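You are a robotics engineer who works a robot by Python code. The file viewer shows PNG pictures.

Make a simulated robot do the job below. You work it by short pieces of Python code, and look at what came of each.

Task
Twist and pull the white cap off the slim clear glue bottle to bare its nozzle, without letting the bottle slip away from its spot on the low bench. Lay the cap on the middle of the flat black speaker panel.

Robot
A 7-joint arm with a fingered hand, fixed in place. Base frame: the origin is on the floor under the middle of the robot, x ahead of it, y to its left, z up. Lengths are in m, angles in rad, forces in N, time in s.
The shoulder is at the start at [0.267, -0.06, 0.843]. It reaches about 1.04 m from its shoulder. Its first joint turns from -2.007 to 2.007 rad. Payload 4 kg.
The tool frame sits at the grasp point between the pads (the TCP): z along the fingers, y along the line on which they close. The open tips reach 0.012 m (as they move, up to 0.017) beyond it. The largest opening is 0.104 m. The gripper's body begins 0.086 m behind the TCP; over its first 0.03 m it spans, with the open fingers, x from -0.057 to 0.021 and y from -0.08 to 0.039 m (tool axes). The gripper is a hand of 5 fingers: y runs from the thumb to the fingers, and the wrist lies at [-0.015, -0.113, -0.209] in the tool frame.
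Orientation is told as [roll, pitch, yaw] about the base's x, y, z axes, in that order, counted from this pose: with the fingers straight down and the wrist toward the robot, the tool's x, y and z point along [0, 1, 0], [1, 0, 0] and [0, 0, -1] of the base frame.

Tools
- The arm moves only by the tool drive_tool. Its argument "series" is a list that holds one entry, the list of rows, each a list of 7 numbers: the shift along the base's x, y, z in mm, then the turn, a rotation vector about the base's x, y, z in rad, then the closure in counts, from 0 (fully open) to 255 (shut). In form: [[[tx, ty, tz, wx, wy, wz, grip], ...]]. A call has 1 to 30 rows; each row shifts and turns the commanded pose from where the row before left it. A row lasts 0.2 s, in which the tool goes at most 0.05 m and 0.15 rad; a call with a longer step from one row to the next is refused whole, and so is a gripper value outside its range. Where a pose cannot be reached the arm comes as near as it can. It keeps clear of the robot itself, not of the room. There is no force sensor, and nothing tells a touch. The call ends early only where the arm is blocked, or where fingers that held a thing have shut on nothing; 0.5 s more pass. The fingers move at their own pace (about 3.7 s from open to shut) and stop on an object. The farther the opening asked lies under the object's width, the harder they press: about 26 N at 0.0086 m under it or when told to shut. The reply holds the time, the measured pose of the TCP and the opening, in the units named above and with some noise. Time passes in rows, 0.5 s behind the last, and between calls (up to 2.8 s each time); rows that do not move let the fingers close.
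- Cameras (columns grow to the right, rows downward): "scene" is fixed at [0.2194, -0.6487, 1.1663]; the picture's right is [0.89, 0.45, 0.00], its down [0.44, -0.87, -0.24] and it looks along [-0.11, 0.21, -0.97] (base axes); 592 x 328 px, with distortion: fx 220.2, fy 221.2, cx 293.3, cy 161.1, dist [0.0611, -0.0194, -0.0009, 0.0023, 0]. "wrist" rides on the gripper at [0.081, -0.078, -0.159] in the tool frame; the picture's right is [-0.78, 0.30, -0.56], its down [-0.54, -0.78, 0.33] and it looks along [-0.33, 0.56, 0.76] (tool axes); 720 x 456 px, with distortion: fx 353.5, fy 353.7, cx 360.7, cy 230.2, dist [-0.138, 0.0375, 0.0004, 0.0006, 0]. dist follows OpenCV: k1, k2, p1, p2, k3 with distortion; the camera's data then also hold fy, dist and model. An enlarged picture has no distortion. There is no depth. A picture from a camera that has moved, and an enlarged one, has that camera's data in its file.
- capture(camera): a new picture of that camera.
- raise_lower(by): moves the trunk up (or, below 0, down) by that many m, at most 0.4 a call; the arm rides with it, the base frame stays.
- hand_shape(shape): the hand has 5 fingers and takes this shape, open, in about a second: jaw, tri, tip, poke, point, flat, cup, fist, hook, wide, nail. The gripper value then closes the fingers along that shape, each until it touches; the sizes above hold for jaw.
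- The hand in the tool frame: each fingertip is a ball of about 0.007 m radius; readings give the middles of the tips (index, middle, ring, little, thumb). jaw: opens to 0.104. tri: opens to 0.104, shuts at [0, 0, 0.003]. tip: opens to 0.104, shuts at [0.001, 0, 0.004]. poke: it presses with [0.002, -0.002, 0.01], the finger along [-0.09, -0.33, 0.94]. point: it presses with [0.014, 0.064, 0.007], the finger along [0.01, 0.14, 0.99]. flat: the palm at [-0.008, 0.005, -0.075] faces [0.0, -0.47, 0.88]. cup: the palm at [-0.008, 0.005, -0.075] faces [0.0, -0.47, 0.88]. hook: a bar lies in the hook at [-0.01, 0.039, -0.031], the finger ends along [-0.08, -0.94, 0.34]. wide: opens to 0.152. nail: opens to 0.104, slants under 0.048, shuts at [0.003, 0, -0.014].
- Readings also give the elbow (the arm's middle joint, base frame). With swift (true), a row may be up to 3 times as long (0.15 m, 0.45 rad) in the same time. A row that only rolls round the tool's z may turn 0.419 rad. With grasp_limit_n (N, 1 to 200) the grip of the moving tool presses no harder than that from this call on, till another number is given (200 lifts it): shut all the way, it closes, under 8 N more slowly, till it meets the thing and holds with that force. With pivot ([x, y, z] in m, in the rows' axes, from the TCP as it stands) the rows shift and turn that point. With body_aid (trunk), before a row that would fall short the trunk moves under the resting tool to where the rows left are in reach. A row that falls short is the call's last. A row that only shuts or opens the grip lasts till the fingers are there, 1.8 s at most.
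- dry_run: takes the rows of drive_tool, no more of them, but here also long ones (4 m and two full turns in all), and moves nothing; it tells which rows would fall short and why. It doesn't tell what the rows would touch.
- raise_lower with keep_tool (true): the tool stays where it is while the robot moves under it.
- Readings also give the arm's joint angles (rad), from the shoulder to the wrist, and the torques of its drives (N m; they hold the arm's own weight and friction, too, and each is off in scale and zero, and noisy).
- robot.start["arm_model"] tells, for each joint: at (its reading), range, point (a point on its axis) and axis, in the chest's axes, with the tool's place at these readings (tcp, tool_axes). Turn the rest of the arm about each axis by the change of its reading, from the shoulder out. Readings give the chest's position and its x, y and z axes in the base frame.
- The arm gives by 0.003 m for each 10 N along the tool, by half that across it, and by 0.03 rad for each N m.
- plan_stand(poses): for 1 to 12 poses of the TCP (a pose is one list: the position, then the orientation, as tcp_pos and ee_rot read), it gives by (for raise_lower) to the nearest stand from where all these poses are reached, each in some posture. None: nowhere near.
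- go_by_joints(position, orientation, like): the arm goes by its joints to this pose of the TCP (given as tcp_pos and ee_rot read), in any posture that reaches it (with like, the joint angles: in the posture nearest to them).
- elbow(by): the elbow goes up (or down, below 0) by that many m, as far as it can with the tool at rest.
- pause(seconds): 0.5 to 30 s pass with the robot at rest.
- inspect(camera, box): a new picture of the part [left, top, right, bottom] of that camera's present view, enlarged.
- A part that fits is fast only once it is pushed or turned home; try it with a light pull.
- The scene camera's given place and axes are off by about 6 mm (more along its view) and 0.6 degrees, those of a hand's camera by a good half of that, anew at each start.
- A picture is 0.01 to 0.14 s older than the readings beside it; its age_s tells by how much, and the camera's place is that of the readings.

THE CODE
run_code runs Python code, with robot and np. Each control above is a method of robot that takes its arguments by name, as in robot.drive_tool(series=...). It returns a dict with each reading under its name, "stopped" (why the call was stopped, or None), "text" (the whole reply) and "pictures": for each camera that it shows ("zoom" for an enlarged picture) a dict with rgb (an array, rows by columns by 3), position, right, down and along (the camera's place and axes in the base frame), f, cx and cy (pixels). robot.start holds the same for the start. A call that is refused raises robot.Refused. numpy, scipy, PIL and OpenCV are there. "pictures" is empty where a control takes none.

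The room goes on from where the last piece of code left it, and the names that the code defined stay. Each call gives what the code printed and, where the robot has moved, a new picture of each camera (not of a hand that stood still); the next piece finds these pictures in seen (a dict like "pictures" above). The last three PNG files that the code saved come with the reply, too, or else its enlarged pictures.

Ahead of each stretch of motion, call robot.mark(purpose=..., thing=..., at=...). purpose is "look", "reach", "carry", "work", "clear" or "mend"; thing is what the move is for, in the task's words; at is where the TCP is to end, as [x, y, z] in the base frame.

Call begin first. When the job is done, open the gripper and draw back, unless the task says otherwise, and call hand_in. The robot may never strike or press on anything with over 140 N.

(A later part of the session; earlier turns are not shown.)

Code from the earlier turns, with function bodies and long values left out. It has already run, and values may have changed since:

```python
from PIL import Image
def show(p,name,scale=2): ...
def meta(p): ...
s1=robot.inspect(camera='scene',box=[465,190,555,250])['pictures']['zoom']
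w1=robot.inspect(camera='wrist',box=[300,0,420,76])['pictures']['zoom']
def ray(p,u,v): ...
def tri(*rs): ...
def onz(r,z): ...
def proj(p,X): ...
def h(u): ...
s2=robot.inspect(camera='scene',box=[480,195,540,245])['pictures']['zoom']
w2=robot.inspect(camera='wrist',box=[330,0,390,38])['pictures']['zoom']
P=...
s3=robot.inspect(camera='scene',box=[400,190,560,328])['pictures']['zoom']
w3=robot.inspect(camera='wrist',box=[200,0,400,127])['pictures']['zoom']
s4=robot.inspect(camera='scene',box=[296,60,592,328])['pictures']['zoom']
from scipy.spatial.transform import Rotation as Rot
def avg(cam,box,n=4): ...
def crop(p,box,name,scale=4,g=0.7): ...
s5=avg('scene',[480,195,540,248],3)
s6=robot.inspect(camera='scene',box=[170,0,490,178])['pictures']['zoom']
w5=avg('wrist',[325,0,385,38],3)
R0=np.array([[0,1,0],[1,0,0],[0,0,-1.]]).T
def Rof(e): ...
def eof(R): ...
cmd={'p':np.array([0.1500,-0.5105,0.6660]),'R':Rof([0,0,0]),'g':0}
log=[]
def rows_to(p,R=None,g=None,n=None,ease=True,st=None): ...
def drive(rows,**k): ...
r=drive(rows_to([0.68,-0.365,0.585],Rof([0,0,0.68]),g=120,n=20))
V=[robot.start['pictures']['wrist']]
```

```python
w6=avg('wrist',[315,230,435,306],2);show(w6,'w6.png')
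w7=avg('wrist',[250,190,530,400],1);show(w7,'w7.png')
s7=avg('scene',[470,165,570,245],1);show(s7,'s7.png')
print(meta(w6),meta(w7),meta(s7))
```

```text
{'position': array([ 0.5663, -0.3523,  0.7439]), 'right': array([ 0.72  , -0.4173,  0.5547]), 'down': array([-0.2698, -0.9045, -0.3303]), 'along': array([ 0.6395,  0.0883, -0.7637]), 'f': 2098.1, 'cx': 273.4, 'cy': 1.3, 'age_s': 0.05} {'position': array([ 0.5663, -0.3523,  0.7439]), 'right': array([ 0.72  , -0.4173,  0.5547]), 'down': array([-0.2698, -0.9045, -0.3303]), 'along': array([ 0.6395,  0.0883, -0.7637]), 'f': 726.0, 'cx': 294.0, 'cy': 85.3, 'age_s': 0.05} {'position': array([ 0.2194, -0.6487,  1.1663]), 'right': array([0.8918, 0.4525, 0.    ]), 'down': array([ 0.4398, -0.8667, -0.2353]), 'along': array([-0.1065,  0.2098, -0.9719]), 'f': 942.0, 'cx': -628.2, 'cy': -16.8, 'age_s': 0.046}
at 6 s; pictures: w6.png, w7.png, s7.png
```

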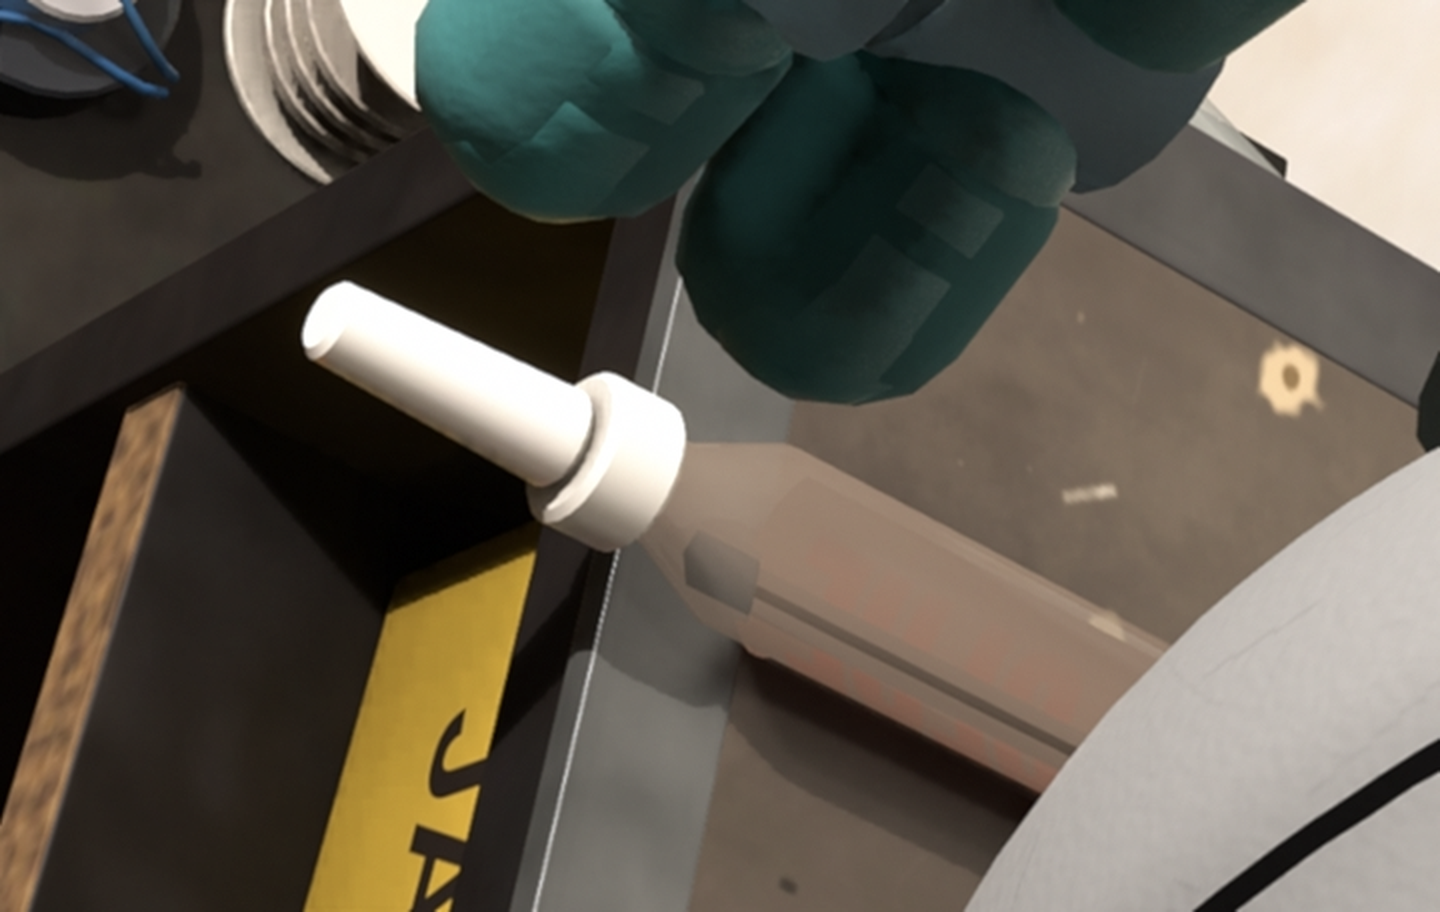

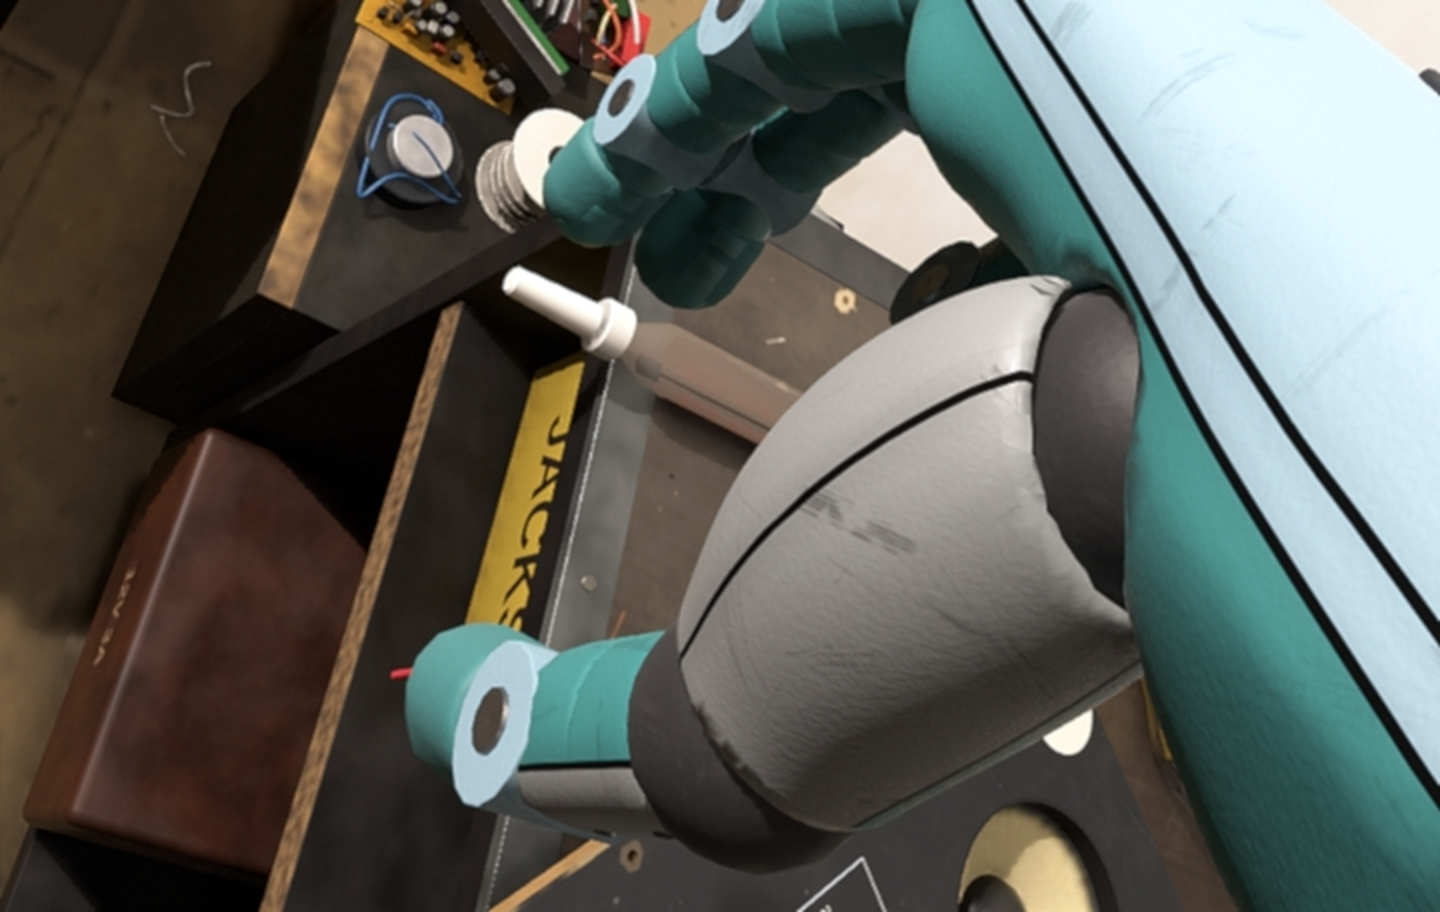

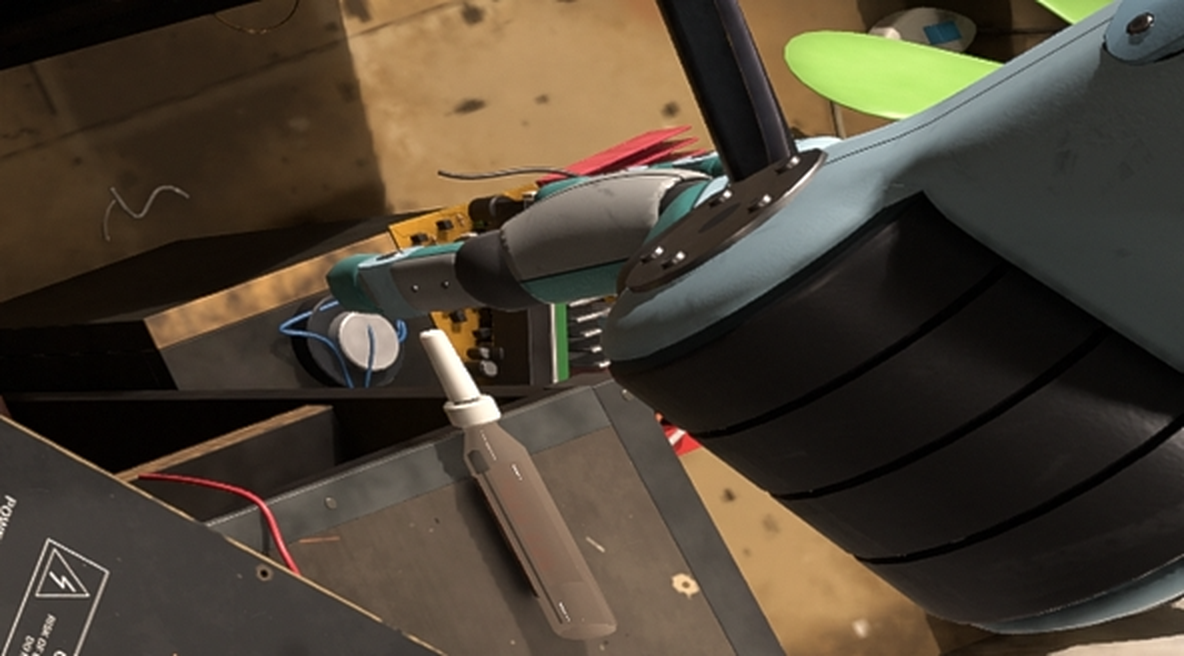

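```python
from scipy.optimize import least_squares
OBS=[]  # (cam, viewid, picture, name, u, v)
def add(cam,vid,p,d,sc=2):
    for n,(u,v) in d.items(): OBS.append((cam,vid,meta(p),n,(u-(sc-1)/2)/sc,(v-(sc-1)/2)/sc))
add('s',0,s2,dict(tip=(460,143),stain=(865,544),scr=(722,480),dk=(470,442),rivet=(300,413),ph=(194,524),speck=(590,635)))
add('s',0,s1,dict(ant=(146,620)))
add('s',0,s3,dict(ph2=(780,309)))
add('w',0,w2,dict(dk=(542,220),scr=(1077,153),rivet=(522,477),ph=(988,735),ph2=(1358,309),speck=(894,301)))
add('w',0,w1,dict(ant=(1028,619),stain=(1243,93)) if False else dict(ant=(1028,619)))
add('w',1,w6,dict(tip=(326,318),stain=(1290,377),scr=(1089,493),dk=(788,885)))
add('w',1,w7,dict(rivet=(588,582),ph=(631,856)))
def corr(p,d6):
    M=np.stack([p['right'],p['down'],p['along']],1)
    M2=M@Rot.from_rotvec(d6[3:]).as_matrix()
    q=dict(p);q['position']=np.array(p['position'])+M@d6[:3];q['right'],q['down'],q['along']=M2.T
    return q
FIX={}
def BA(verbose=True):
    names=sorted({o[3] for o in OBS if o[3] not in FIX and sum(q[3]==o[3] for q in OBS)>1})
    vids=sorted({o[1] for o in OBS if o[0]=='w'})
    X0=[tri(*[ray(o[2],o[4],o[5]) for o in OBS if o[3]==n])[0] for n in names]
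    x0=np.r_[np.zeros(12+6*len(vids)),np.ravel(X0)];k=12+6*len(vids)
    def f(x):
        res=[x[:6]/[.0035,.0035,.006,.006,.006,.006],x[6:12]/[.002,.002,.003,.0035,.0035,.0035],x[12:k]/np.tile([.0003]*3+[.001]*3,len(vids))]
        for c,vid,p,n,u,v in OBS:
            if n in FIX: X,sg=FIX[n]
            elif n in names: i=names.index(n);X=x[k+3*i:k+3*i+3];sg=0.8
            else: continue
            d=x[:6] if c=='s' else x[6:12]+x[12+6*vids.index(vid):18+6*vids.index(vid)]
            res.append((proj(corr(p,d),X)[0]-[u,v])/sg)
        return np.concatenate(res)
    s=least_squares(f,x0,x_scale=1e-3);C=np.sqrt(np.diag(np.linalg.inv(s.jac.T@s.jac)))
    global DS,DW,PT,DV
    DS=s.x[:6];DW=s.x[6:12];DV={v:s.x[12+6*i:18+6*i] for i,v in enumerate(vids)};PT={n:s.x[k+3*i:k+3*i+3] for i,n in enumerate(names)}
    if verbose:
        print('cost',s.cost,'DS',DS,'DW',DW,'sd',C[6:12])
        for i,n in enumerate(names): print(n,PT[n],C[k+3*i:k+3*i+3])
        print(np.round(s.fun[k:],1))
BA()
r=log[-1];Rm=Rof(r['ee_rot']);T=np.array(r['tcp_pos'])+np.array(r['fingertips'])@Rm.T
print(proj(w7,T)*2, proj(corr(w7,DW),T)*2, proj(corr(s7,DS),T)*2)
```

```text
cost 17736.049575779296 DS [-0.0366 -0.1257  0.0413 -0.1519  0.0573  0.1649] DW [ 0.0388 -0.0414  0.1194 -0.1099 -0.0033 -0.032 ] sd [0.0018 0.0017 0.0027 0.0024 0.0025 0.0024]
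ant [ 0.8364 -0.5765  0.3081] [0.0036 0.0028 0.0041]
dk [ 1.0416 -0.4684  0.1878] [0.0042 0.0028 0.0047]
ph [ 0.8891 -0.5281  0.2822] [0.0033 0.0027 0.0039]
ph2 [ 1.1312 -0.5451  0.1936] [0.0064 0.0032 0.0058]
rivet [ 0.9759 -0.478   0.2032] [0.0038 0.0028 0.0045]
scr [ 1.2083 -0.4935  0.122 ] [0.0056 0.0032 0.0056]
speck [ 1.1723 -0.503   0.121 ] [0.0058 0.0032 0.0058]
stain [ 1.2138 -0.4654  0.1616] [0.0059 0.0031 0.0056]
tip [ 1.0185 -0.3737  0.187 ] [0.0044 0.0025 0.0056]
[-12.3 -17.5   4.3   1.9  -1.8  71.8 -13.1 -14.1  -5.9  -9.5   6.1   4.
  13.3 -27.9   5.2  -7.9   5.7 -10.9  46.2   2.8 -79.  -18.6   9.3   1.
   7.3   0.6   1.    1.3   7.1   8.4   2.7   4.2  11.1   1.9  -3.5   1.
  53.9  43.  -37.9 -28.9 -10.4 -14.6 -29.4  -9.9]
[[ 577.5921  192.664 ]
 [ 676.7605  251.1871]
 [1016.7912  483.2253]
 [1149.7566  538.2652]
 [ 469.6515  676.2028]] [[ -38.5621  671.7561]
 [ 212.6426  754.2721]
 [ 745.649  2531.2045]
 [1208.0774 2818.1297]
 [-621.2881 2198.0779]] [[621.6954  22.0593]
 [651.5115  75.1594]
 [765.3122 175.639 ]
 [810.2031 220.4616]
 [446.6331 130.8664]]
at 6 s; pictures: none, as the robot has not moved
```

```python
OBS[:]=[o for o in OBS if not(o[0]=='w' and o[1]==0 and o[3]=='scr')]
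BA()
print(proj(w7,T)*2, proj(corr(w7,DW),T)*2, proj(corr(s7,DS),T)*2)
```

```text
cost 2.397427430499658 DS [ 0.0016  0.0008 -0.0018 -0.0038  0.0016  0.0021] DW [-0.0007  0.0009 -0.0017  0.001  -0.0027 -0.001 ] sd [0.0018 0.0017 0.0026 0.0024 0.0026 0.0025]
ant [ 0.7043 -0.5016  0.4763] [0.0029 0.0022 0.0036]
dk [ 0.7997 -0.3997  0.4413] [0.0033 0.0021 0.0039]
ph [ 0.7221 -0.4564  0.4765] [0.0028 0.0021 0.0036]
ph2 [ 0.8271 -0.4645  0.4761] [0.0039 0.0022 0.004 ]
rivet [ 0.762  -0.4117  0.4423] [0.0031 0.0021 0.0038]
scr [ 0.8546 -0.3817  0.4408] [0.0039 0.0021 0.0042]
speck [ 0.8357 -0.4295  0.4411] [0.0037 0.0022 0.0041]
stain [ 0.8875 -0.3809  0.441 ] [0.0041 0.0021 0.0043]
tip [ 0.7732 -0.3371  0.4495] [0.0035 0.0019 0.0044]
[-0.2 -0.1  0.2 -0.  -0.  -0.  -0.2 -0.4  0.2  0.3 -0.   0.1 -0.3  0.4
  0.4 -0.4 -0.1  0.1  0.4  0.2 -0.4 -0.1 -0.1 -0.  -0.  -0.  -0.1 -0.2
  0.1  0.3  0.1 -0.  -0.1  0.1  0.  -0.  -0.1 -0.3  0.2  0.8 -0.   0.1]
[[ 577.5921  192.664 ]
 [ 676.7605  251.1871]
 [1016.7912  483.2253]
 [1149.7566  538.2652]
 [ 469.6515  676.2028]] [[ 586.7278  187.7369]
 [ 684.9173  246.1156]
 [1023.0826  473.57  ]
 [1154.8339  528.1336]
 [ 480.3498  665.277 ]] [[565.2928 202.3481]
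 [595.0775 260.1069]
 [683.9812 331.2142]
 [726.9374 377.471 ]
 [373.6907 278.8187]]
at 6 s; pictures: none, as the robot has not moved
```

```python
r=drive(rows_to([0.780,-0.346,0.487],Rof([0,0,np.pi/4]),g=160,n=8))
def box_at(cam_pic,X,w=120,d=None):
    p=cam_pic if d is None else corr(cam_pic,d)
    u,v=proj(p,X)[0];H,W=cam_pic['rgb'].shape[:2];hh=w*H/W
    l=int(np.clip(u-w/2,0,W-w));t=int(np.clip(v-hh/2,0,H-hh))
    return [l,t,int(l+w),int(t+hh)]
pw=robot.capture(camera='wrist')['pictures']['wrist']
w8=avg('wrist',box_at(pw,PT['tip']+[0.02,-0.02,0],150),2);show(w8,'w8.png')
w9=avg('wrist',[300,220,600,456],1);show(w9,'w9.png')
s8=avg('scene',[475,185,555,245],1);show(s8,'s8.png')
for n in PT: print(n,proj(corr(w8,DW),PT[n])*2,proj(corr(w9,DW),PT[n])*2)
```

```text
stopped None | tcp [0.778, -0.3481, 0.4861] cmd [ 0.78  -0.346  0.487] | rot [-0.001, -0.001, 0.785] cmd [0.     0.     0.7854] | w 0.0394
 tips [[0.0078, 0.0257, 0.0032], [-0.0079, 0.0266, 0.0041], [-0.0245, -0.007, -0.055], [-0.0357, -0.0078, -0.0618], [0.0001, -0.0275, 0.0032]]
 q [0.492, 1.072, -0.302, 1.665, -1.787, -0.93, 0.581] tau [0.45, -26.06, -2.74, -3.45, 0.34, -0.69, -0.06] elbow [0.6058, -0.2544, 1.0104]
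ant [[ 573.4735 4523.2733]] [[ 263.8217 1847.8462]]
dk [[ 955.5341 1003.7665]] [[407.0682 528.2727]]
ph [[ 568.7297 2938.6904]] [[ 262.0431 1253.7364]]
ph2 [[1917.2142 1796.093 ]] [[767.6323 825.3407]]
rivet [[ 587.926  1441.4322]] [[269.2404 692.3673]]
scr [[1369.2294  507.4781]] [[562.1756 342.1986]]
speck [[1434.8216 1190.4224]] [[586.7681 598.2558]]
stain [[1612.1421  378.1949]] [[653.2512 293.7263]]
tip [[414.4622 241.5129]] [[204.2034 242.4799]]
at 8 s; pictures: scene, wrist, w8.png, w9.png, s8.png
```

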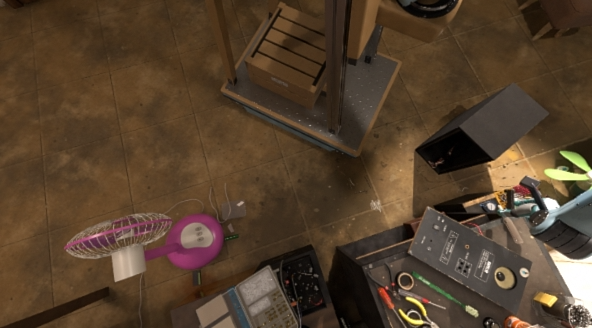

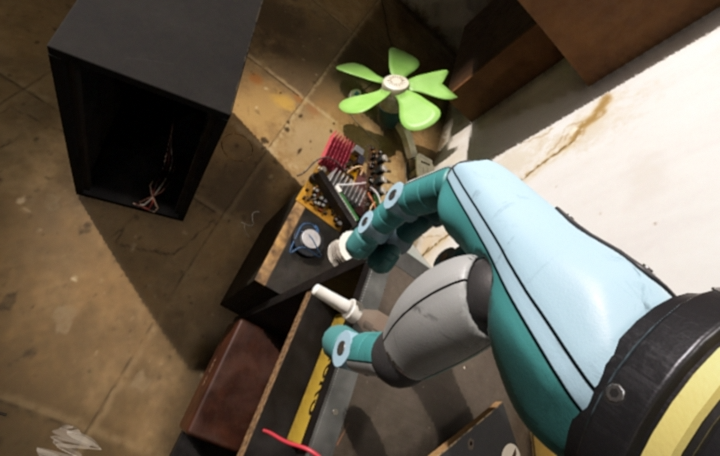

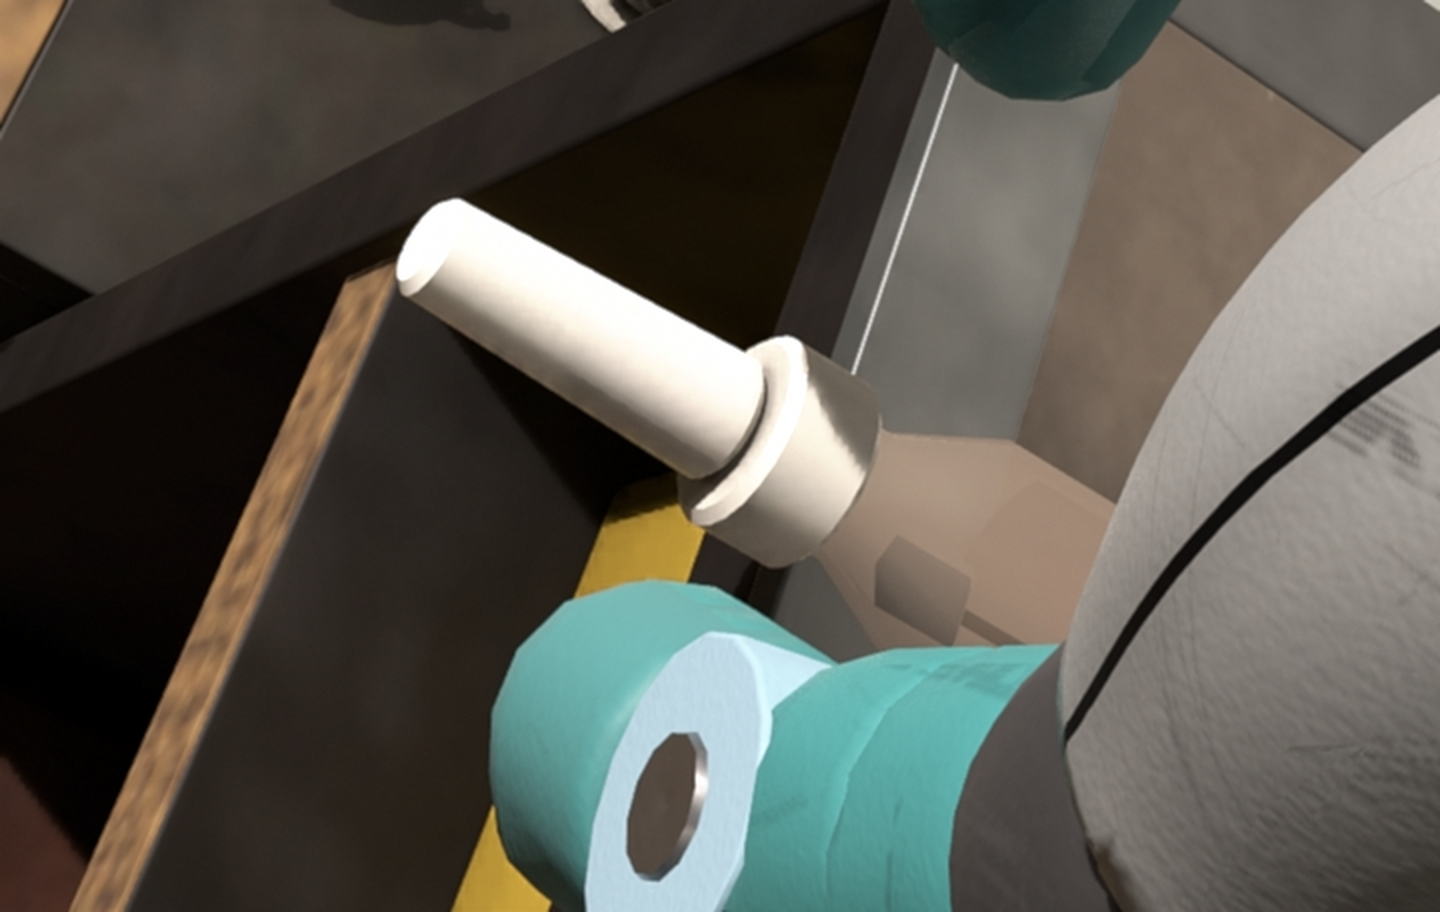

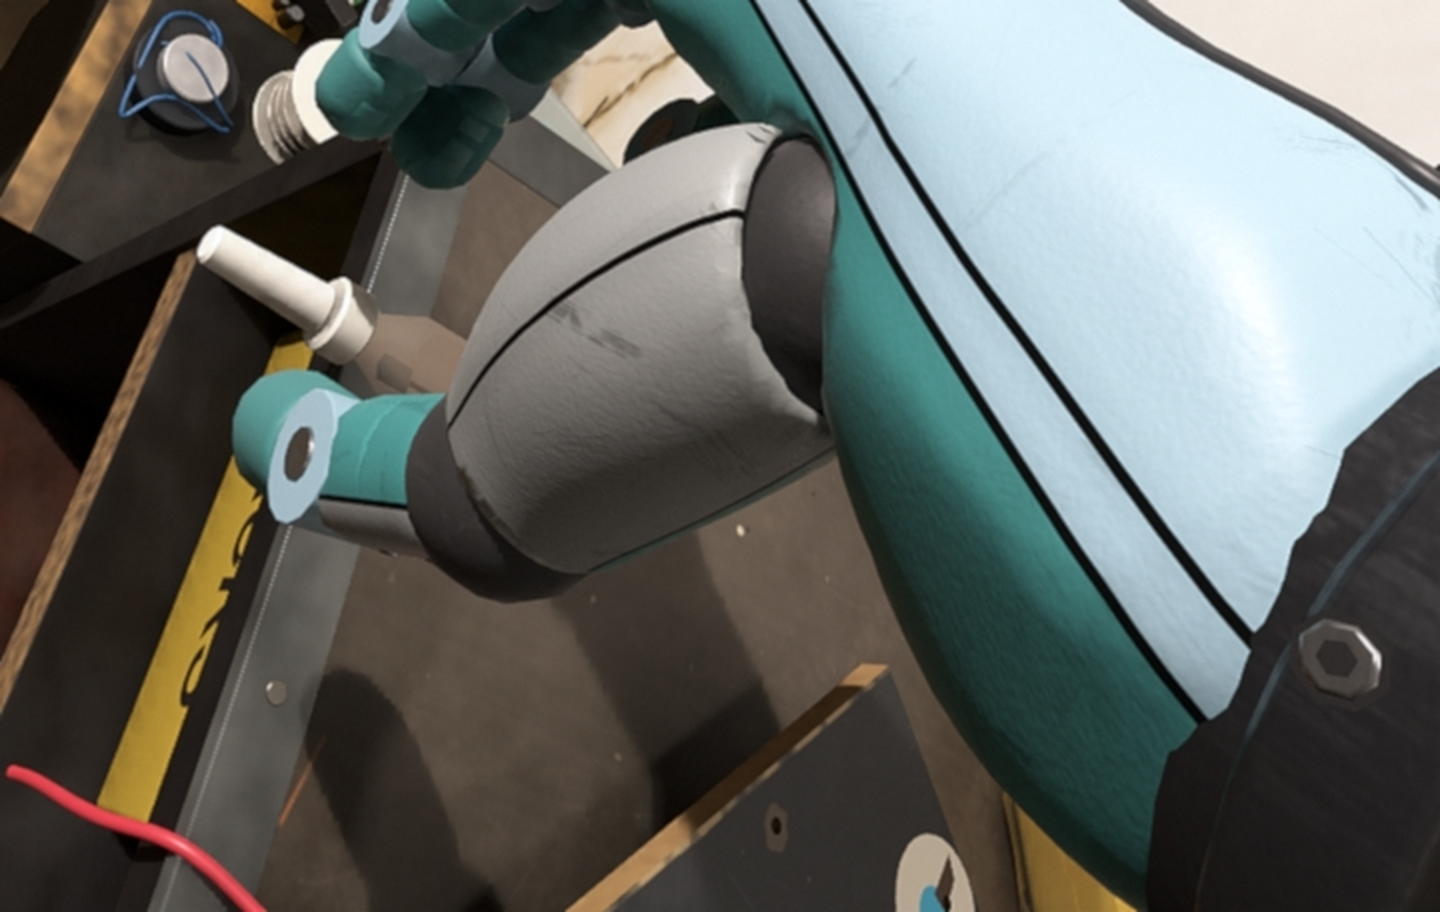

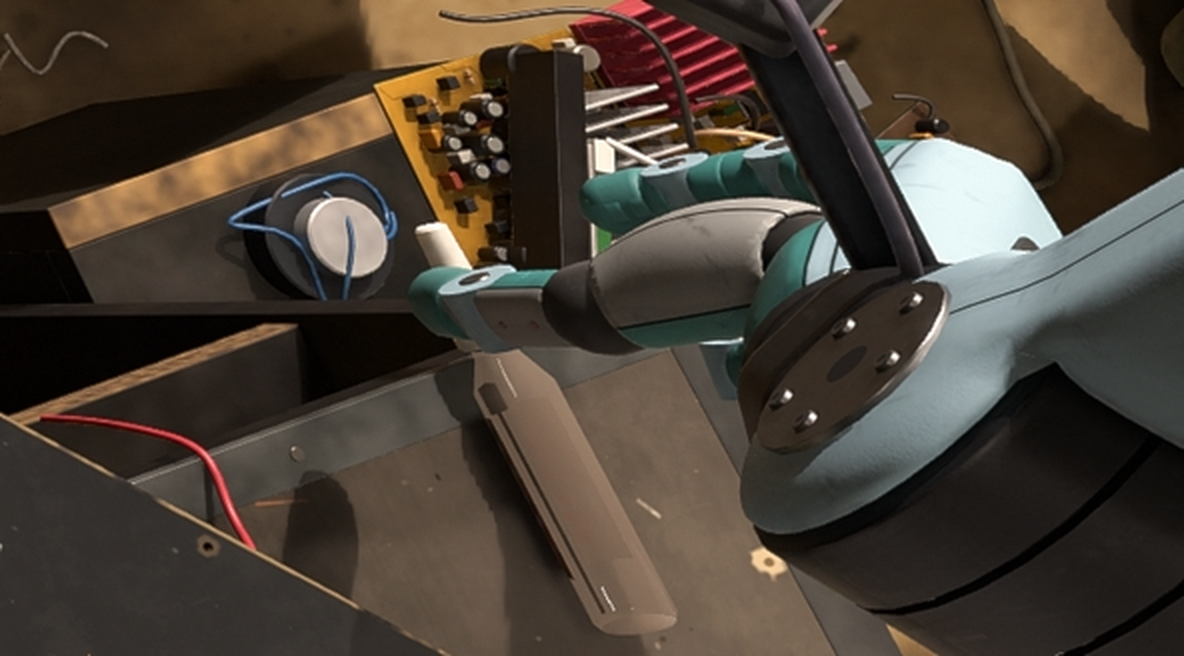

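```python
add('w',2,w8,dict(tip=(426,243)))
add('w',2,w9,dict(rivet=(276,692),ph2=(776,827),speck=(593,599)))
BA()
c=robot.capture(camera='wrist');print(c.keys());print(c['text']);print(meta(c['pictures']['wrist']),meta(w8),meta(w9))
r=log[-1];Rm=Rof(r['ee_rot']);T=np.array(r['tcp_pos'])+np.array(r['fingertips'])@Rm.T
print(proj(corr(w9,DW),T)*2, proj(corr(s8,DS),T)*2)
print(r['text'])
```

```text
cost 3.7340858218812736 DS [ 0.0018  0.0007 -0.0024 -0.0043  0.002   0.0013] DW [-0.001   0.001  -0.0019  0.0022 -0.001  -0.0014] sd [0.0018 0.0017 0.0024 0.0018 0.0023 0.0024]
ant [ 0.7046 -0.5015  0.4777] [0.0022 0.002  0.0028]
dk [ 0.7997 -0.3997  0.4428] [0.0023 0.0018 0.0028]
ph [ 0.7223 -0.4563  0.4778] [0.0021 0.0019 0.0027]
ph2 [ 0.8272 -0.4643  0.4776] [0.0024 0.002  0.0028]
rivet [ 0.7625 -0.4116  0.4435] [0.0022 0.0018 0.0027]
scr [ 0.8545 -0.3817  0.4425] [0.0027 0.0019 0.0031]
speck [ 0.8358 -0.4294  0.4426] [0.0024 0.0019 0.0028]
stain [ 0.8873 -0.3809  0.4428] [0.0029 0.0019 0.0032]
tip [ 0.7729 -0.3372  0.4514] [0.0022 0.0017 0.003 ]
[-0.2 -0.2  0.1 -0.  -0.1 -0.  -0.3 -0.4  0.5  0.5 -0.1  0.  -0.2  0.5
  0.4 -0.4  0.   0.1  0.5  0.2 -0.6 -0.1 -0.1 -0.   0.2 -0.  -0.1 -0.2
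  0.1  0.3  0.1  0.2 -0.1  0.1  0.1 -0.  -0.1 -0.4  0.5  0.5  0.3  0.2
  0.1 -0.2 -0.2  0.4 -0.3 -0.1 -0.2  0. ]
dict_keys(['stopped', 'text', 'taken', 'pictures'])
taken
{'position': array([ 0.6654, -0.3468,  0.6452]), 'right': array([ 0.7576, -0.3397,  0.5574]), 'down': array([-0.1719, -0.9276, -0.3317]), 'along': array([ 0.6297,  0.1555, -0.7611]), 'f': 353.5, 'cx': 360.7, 'cy': 230.2, 'fy': 353.7, 'dist': array([-0.138 ,  0.0375,  0.0004,  0.0006,  0.    ]), 'model': 'radial', 'age_s': 0.041} {'position': array([ 0.6654, -0.3468,  0.6452]), 'right': array([ 0.7576, -0.3397,  0.5574]), 'down': array([-0.1719, -0.9276, -0.3317]), 'along': array([ 0.6297,  0.1555, -0.7611]), 'f': 1639.5, 'cx': 426.2, 'cy': -152.2, 'age_s': 0.041} {'position': array([ 0.6654, -0.3468,  0.6452]), 'right': array([ 0.7576, -0.3397,  0.5574]), 'down': array([-0.1719, -0.9276, -0.3317]), 'along': array([ 0.6297,  0.1555, -0.7611]), 'f': 614.7, 'cx': 184.2, 'cy': 18.9, 'age_s': 0.041}
[[356.4911 102.9808]
 [425.4353 147.0518]
 [728.2714 308.5859]
 [830.3042 346.752 ]
 [287.5393 421.5396]] [[608.3517 208.6595]
 [638.8236 264.2078]
 [784.8981 367.6506]
 [835.89   414.8645]
 [448.3496 299.5337]]
clock: 8.5
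tcp_pos: [0.778, -0.3481, 0.4861]
ee_rot: [-0.001, -0.001, 0.785]
grip_width: 0.0394
shape: tri
fingertips: [[0.0078, 0.0257, 0.0032], [-0.0079, 0.0266, 0.0041], [-0.0245, -0.007, -0.055], [-0.0357, -0.0078, -0.0618], [0.0001, -0.0275, 0.0032]]
joint angles: [0.492, 1.072, -0.302, 1.665, -1.787, -0.93, 0.581]
joint torques: [0.45, -26.06, -2.74, -3.45, 0.34, -0.69, -0.06]
elbow: [0.6058, -0.2544, 1.0104]
joints allow a turn about the tool's z of: [4.887, -4.538]
trunk travel left (down, up): [-0.378, 0.532]
chest position: [0.2691, -0.0004, 0.8437]
chest axes: [[1.0, 0.0001, -0.0013], [-0.0001, 1.0, 0.0009], [0.0013, -0.0009, 1.0]]
at 8 s; pictures: none, as the robot has not moved
```

```python
a=np.array([-1,1,0])/2**.5; bb=np.array([1,1,0])/2**.5; Z=np.array([0,0,1.])
pc=corr(w8,DW+DV[2]);tip=PT['tip'].copy()
for n,uv in dict(tip=(426,243),capbase=(720,416),col0=(744,430),col1=(819,475)).items():
    X=onz(ray(pc,h(uv[0]),h(uv[1])),tip[2]);print(n,X,(X-tip)@a,(X-tip)@bb)
for uv in [(957,63),(853,373)]:
    X=onz(ray(pc,h(uv[0]),h(uv[1])),0.4432);print('edge',(X-tip)@a,(X-tip)@bb)
def dia(p,X,u1,u2): return np.linalg.norm(np.subtract(u1,u2))/2/p['f']*((X-p['position'])@p['along'])
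print(dia(pc,tip,(463,200),(405,294)),dia(pc,tip-0.025*a,(752,356),(688,477)),dia(pc,tip-0.027*a,(793,338),(695,522)))
R45=Rof([0,0,np.pi/4])
def Rtw(th,pitch=0): return Rot.from_rotvec(bb*pitch).as_matrix()@Rot.from_rotvec(a*th).as_matrix()@R45
G=tip-0.0115*a; G[2]=0.452
cmd['p']=np.array([0.778,-0.3483,0.4861])
R=Rtw(-0.25)
robot.mark(purpose='reach',thing='white cap',at=[float(x) for x in G-R@[0,0,0.0035]])
r=drive(rows_to(G-R@[0,0,0.0035],R,g=190,n=6))
def look(wbox=[285,205,435,300],sbox=[478,192,548,245],n=1):
    w=avg('wrist',wbox,n);s=avg('scene',sbox,n);show(w,'w.png');show(s,'s.png');return w,s
w10,s10=look([280,225,430,345])
Rm=Rof(r['ee_rot']);T=np.array(r['tcp_pos'])+np.array(r['fingertips'])@Rm.T
print(proj(corr(w10,DW),T[[0,1,4]])*2, proj(corr(s10,DS),T[[0,1,4]])*2, proj(corr(w10,DW),tip)*2)
```

```text
tip [ 0.7729 -0.3373  0.4514] 3.7887978526448914e-06 -1.5529026734764613e-05
capbase [ 0.7904 -0.3548  0.4514] -0.024835492378343576 -5.1389097385270474e-05
col0 [ 0.7919 -0.3563  0.4514] -0.026943134984082528 -4.66107074196131e-05
col1 [ 0.7966 -0.3611  0.4514] -0.033646112096328944 -0.00011214686039660201
edge -0.03810571596249789 0.03941012362530224
edge -0.038054138954295116 0.011847425472063973
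0.007361093420693638 0.009470024388885665 0.01446502428254323
stopped None | tcp [0.7804, -0.3445, 0.4566] cmd [ 0.7804 -0.346   0.4554] | rot [0.001, -0.25, 0.786] cmd [-0.     -0.25    0.7854] | w 0.0257
 tips [[0.0074, 0.02, 0.0032], [-0.0078, 0.0193, 0.004], [-0.0245, -0.007, -0.055], [-0.0357, -0.0078, -0.0618], [-0.0004, -0.0212, 0.003]]
 q [0.654, 1.183, -0.18, 1.606, -1.714, -1.079, 0.419] tau [1.44, -26.57, -0.79, -2.97, 0.51, -0.95, 0.01] elbow [0.5856, -0.3125, 0.9666]
[[734.8302 254.9854]
 [874.8229 361.9657]
 [643.7004 793.1141]] [[535.2148 155.4139]
 [561.8791 215.837 ]
 [373.3546 238.664 ]] [[600.423 479.783]]
at 10 s; pictures: scene, wrist, w.png, s.png
```

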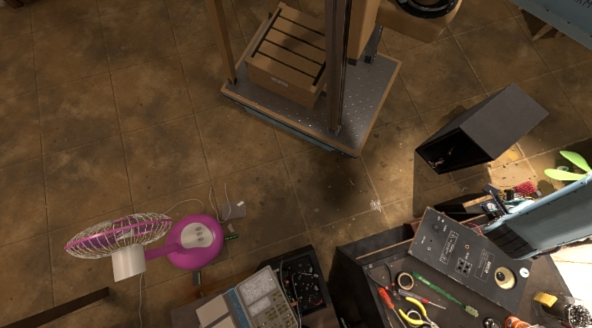

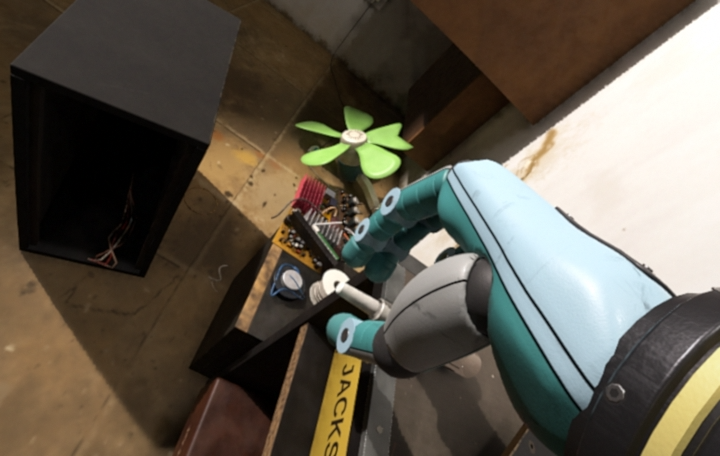

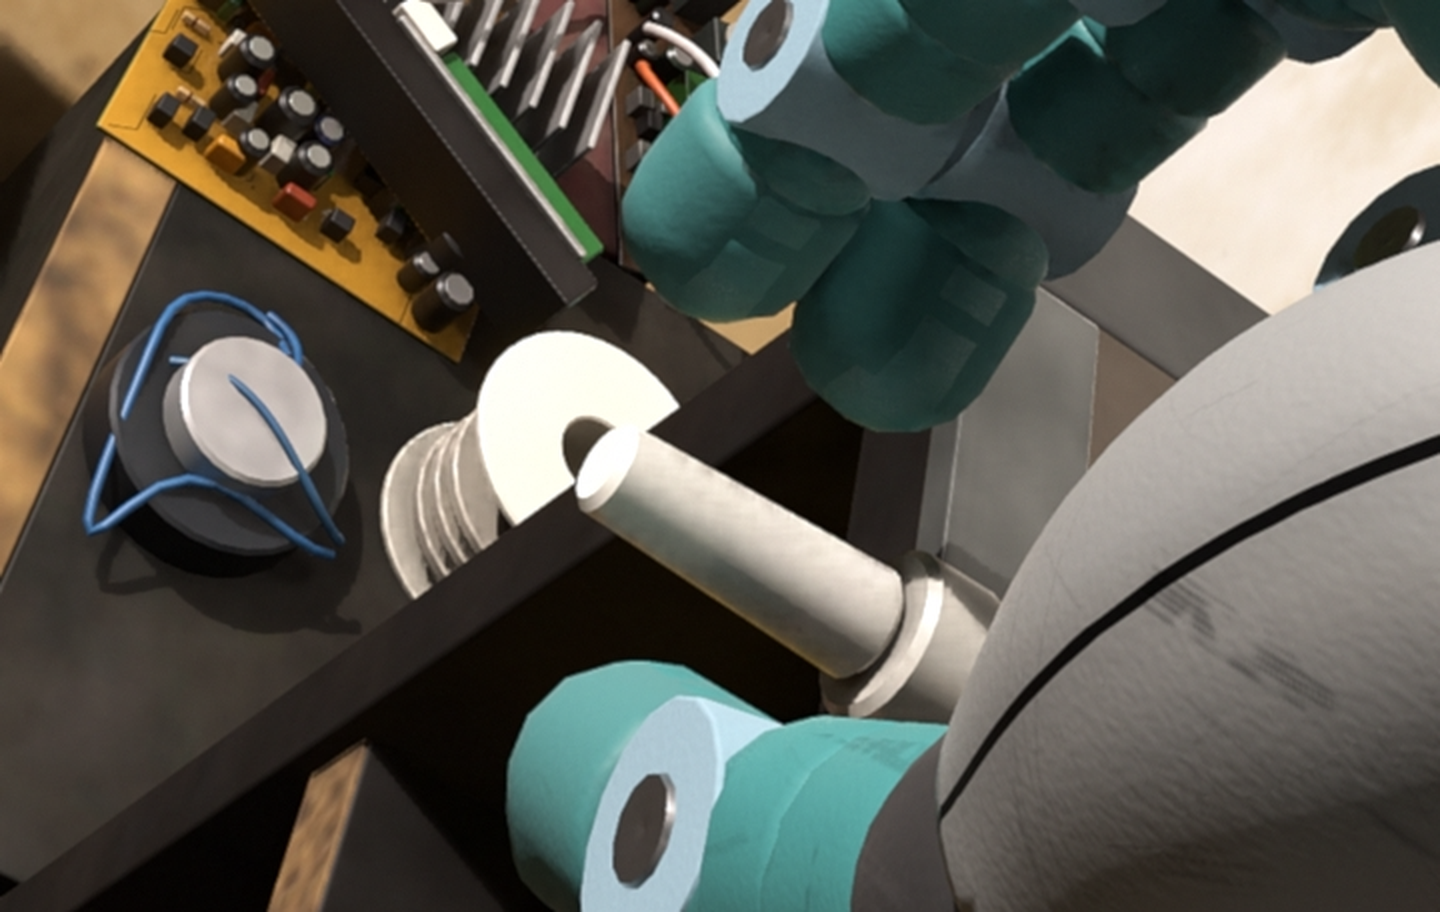

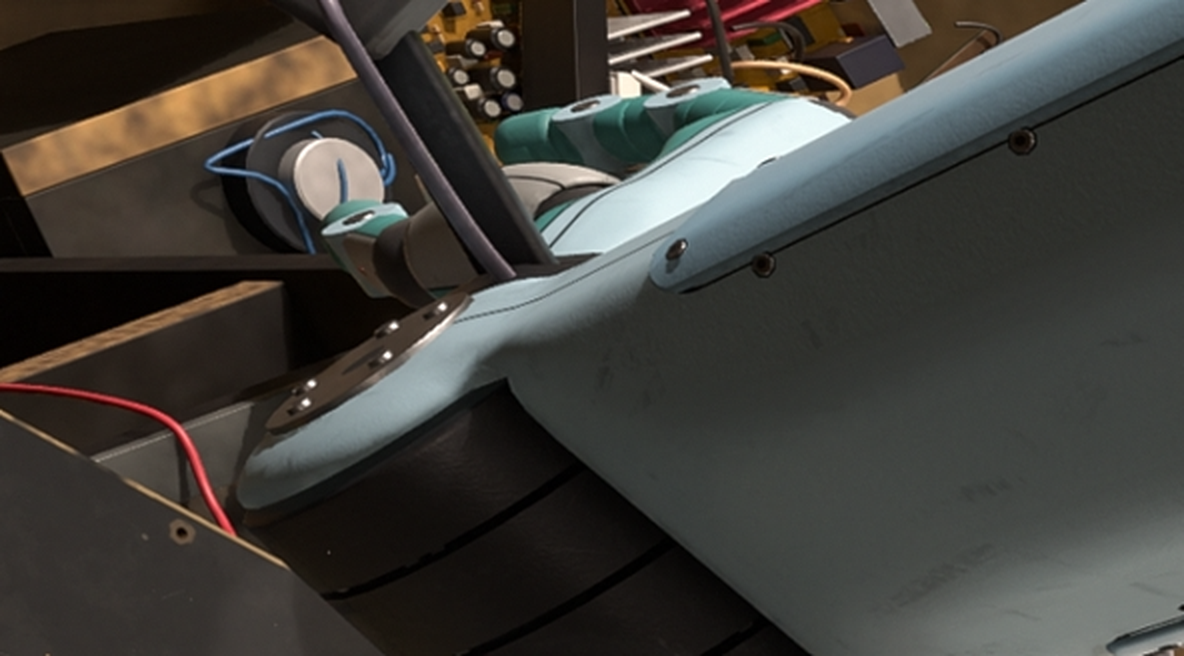

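```python
wb0=avg('wrist',[400,315,520,391],2);show(wb0,'wb0.png')
cmd['p']=np.array(r['tcp_pos'])
rows=rows_to(cmd['p']-0.0014*a-0.0017*bb-0.0015*Z,g=205,n=2)+rows_to(cmd['p'],g=255,n=1)+rows_to(cmd['p'],n=2)
r=drive(rows,grasp_limit_n=24)
w11=avg('wrist',[280,225,430,345],1);show(w11,'w.png')
wb1=avg('wrist',[400,315,520,391],2);show(wb1,'wb1.png')
```

```text
stopped None | tcp [0.7807, -0.3462, 0.4556] cmd [ 0.7802 -0.3467  0.4551] | rot [0.001, -0.248, 0.787] cmd [-0.     -0.25    0.7854] | w 0.0
 tips [[0.0096, 0.003, 0.0029], [-0.0106, 0.0007, 0.0017], [-0.0248, -0.0055, -0.0648], [-0.0378, -0.006, -0.0699], [0.0007, 0.0029, -0.0012]]
 q [0.656, 1.189, -0.182, 1.597, -1.716, -1.08, 0.421] tau [0.8, -26.43, -1.35, -3.36, 0.36, -0.86, 0.03] elbow [0.589, -0.3168, 0.9659]
at 13 s; pictures: scene, wrist, wb0.png, w.png, wb1.png
```

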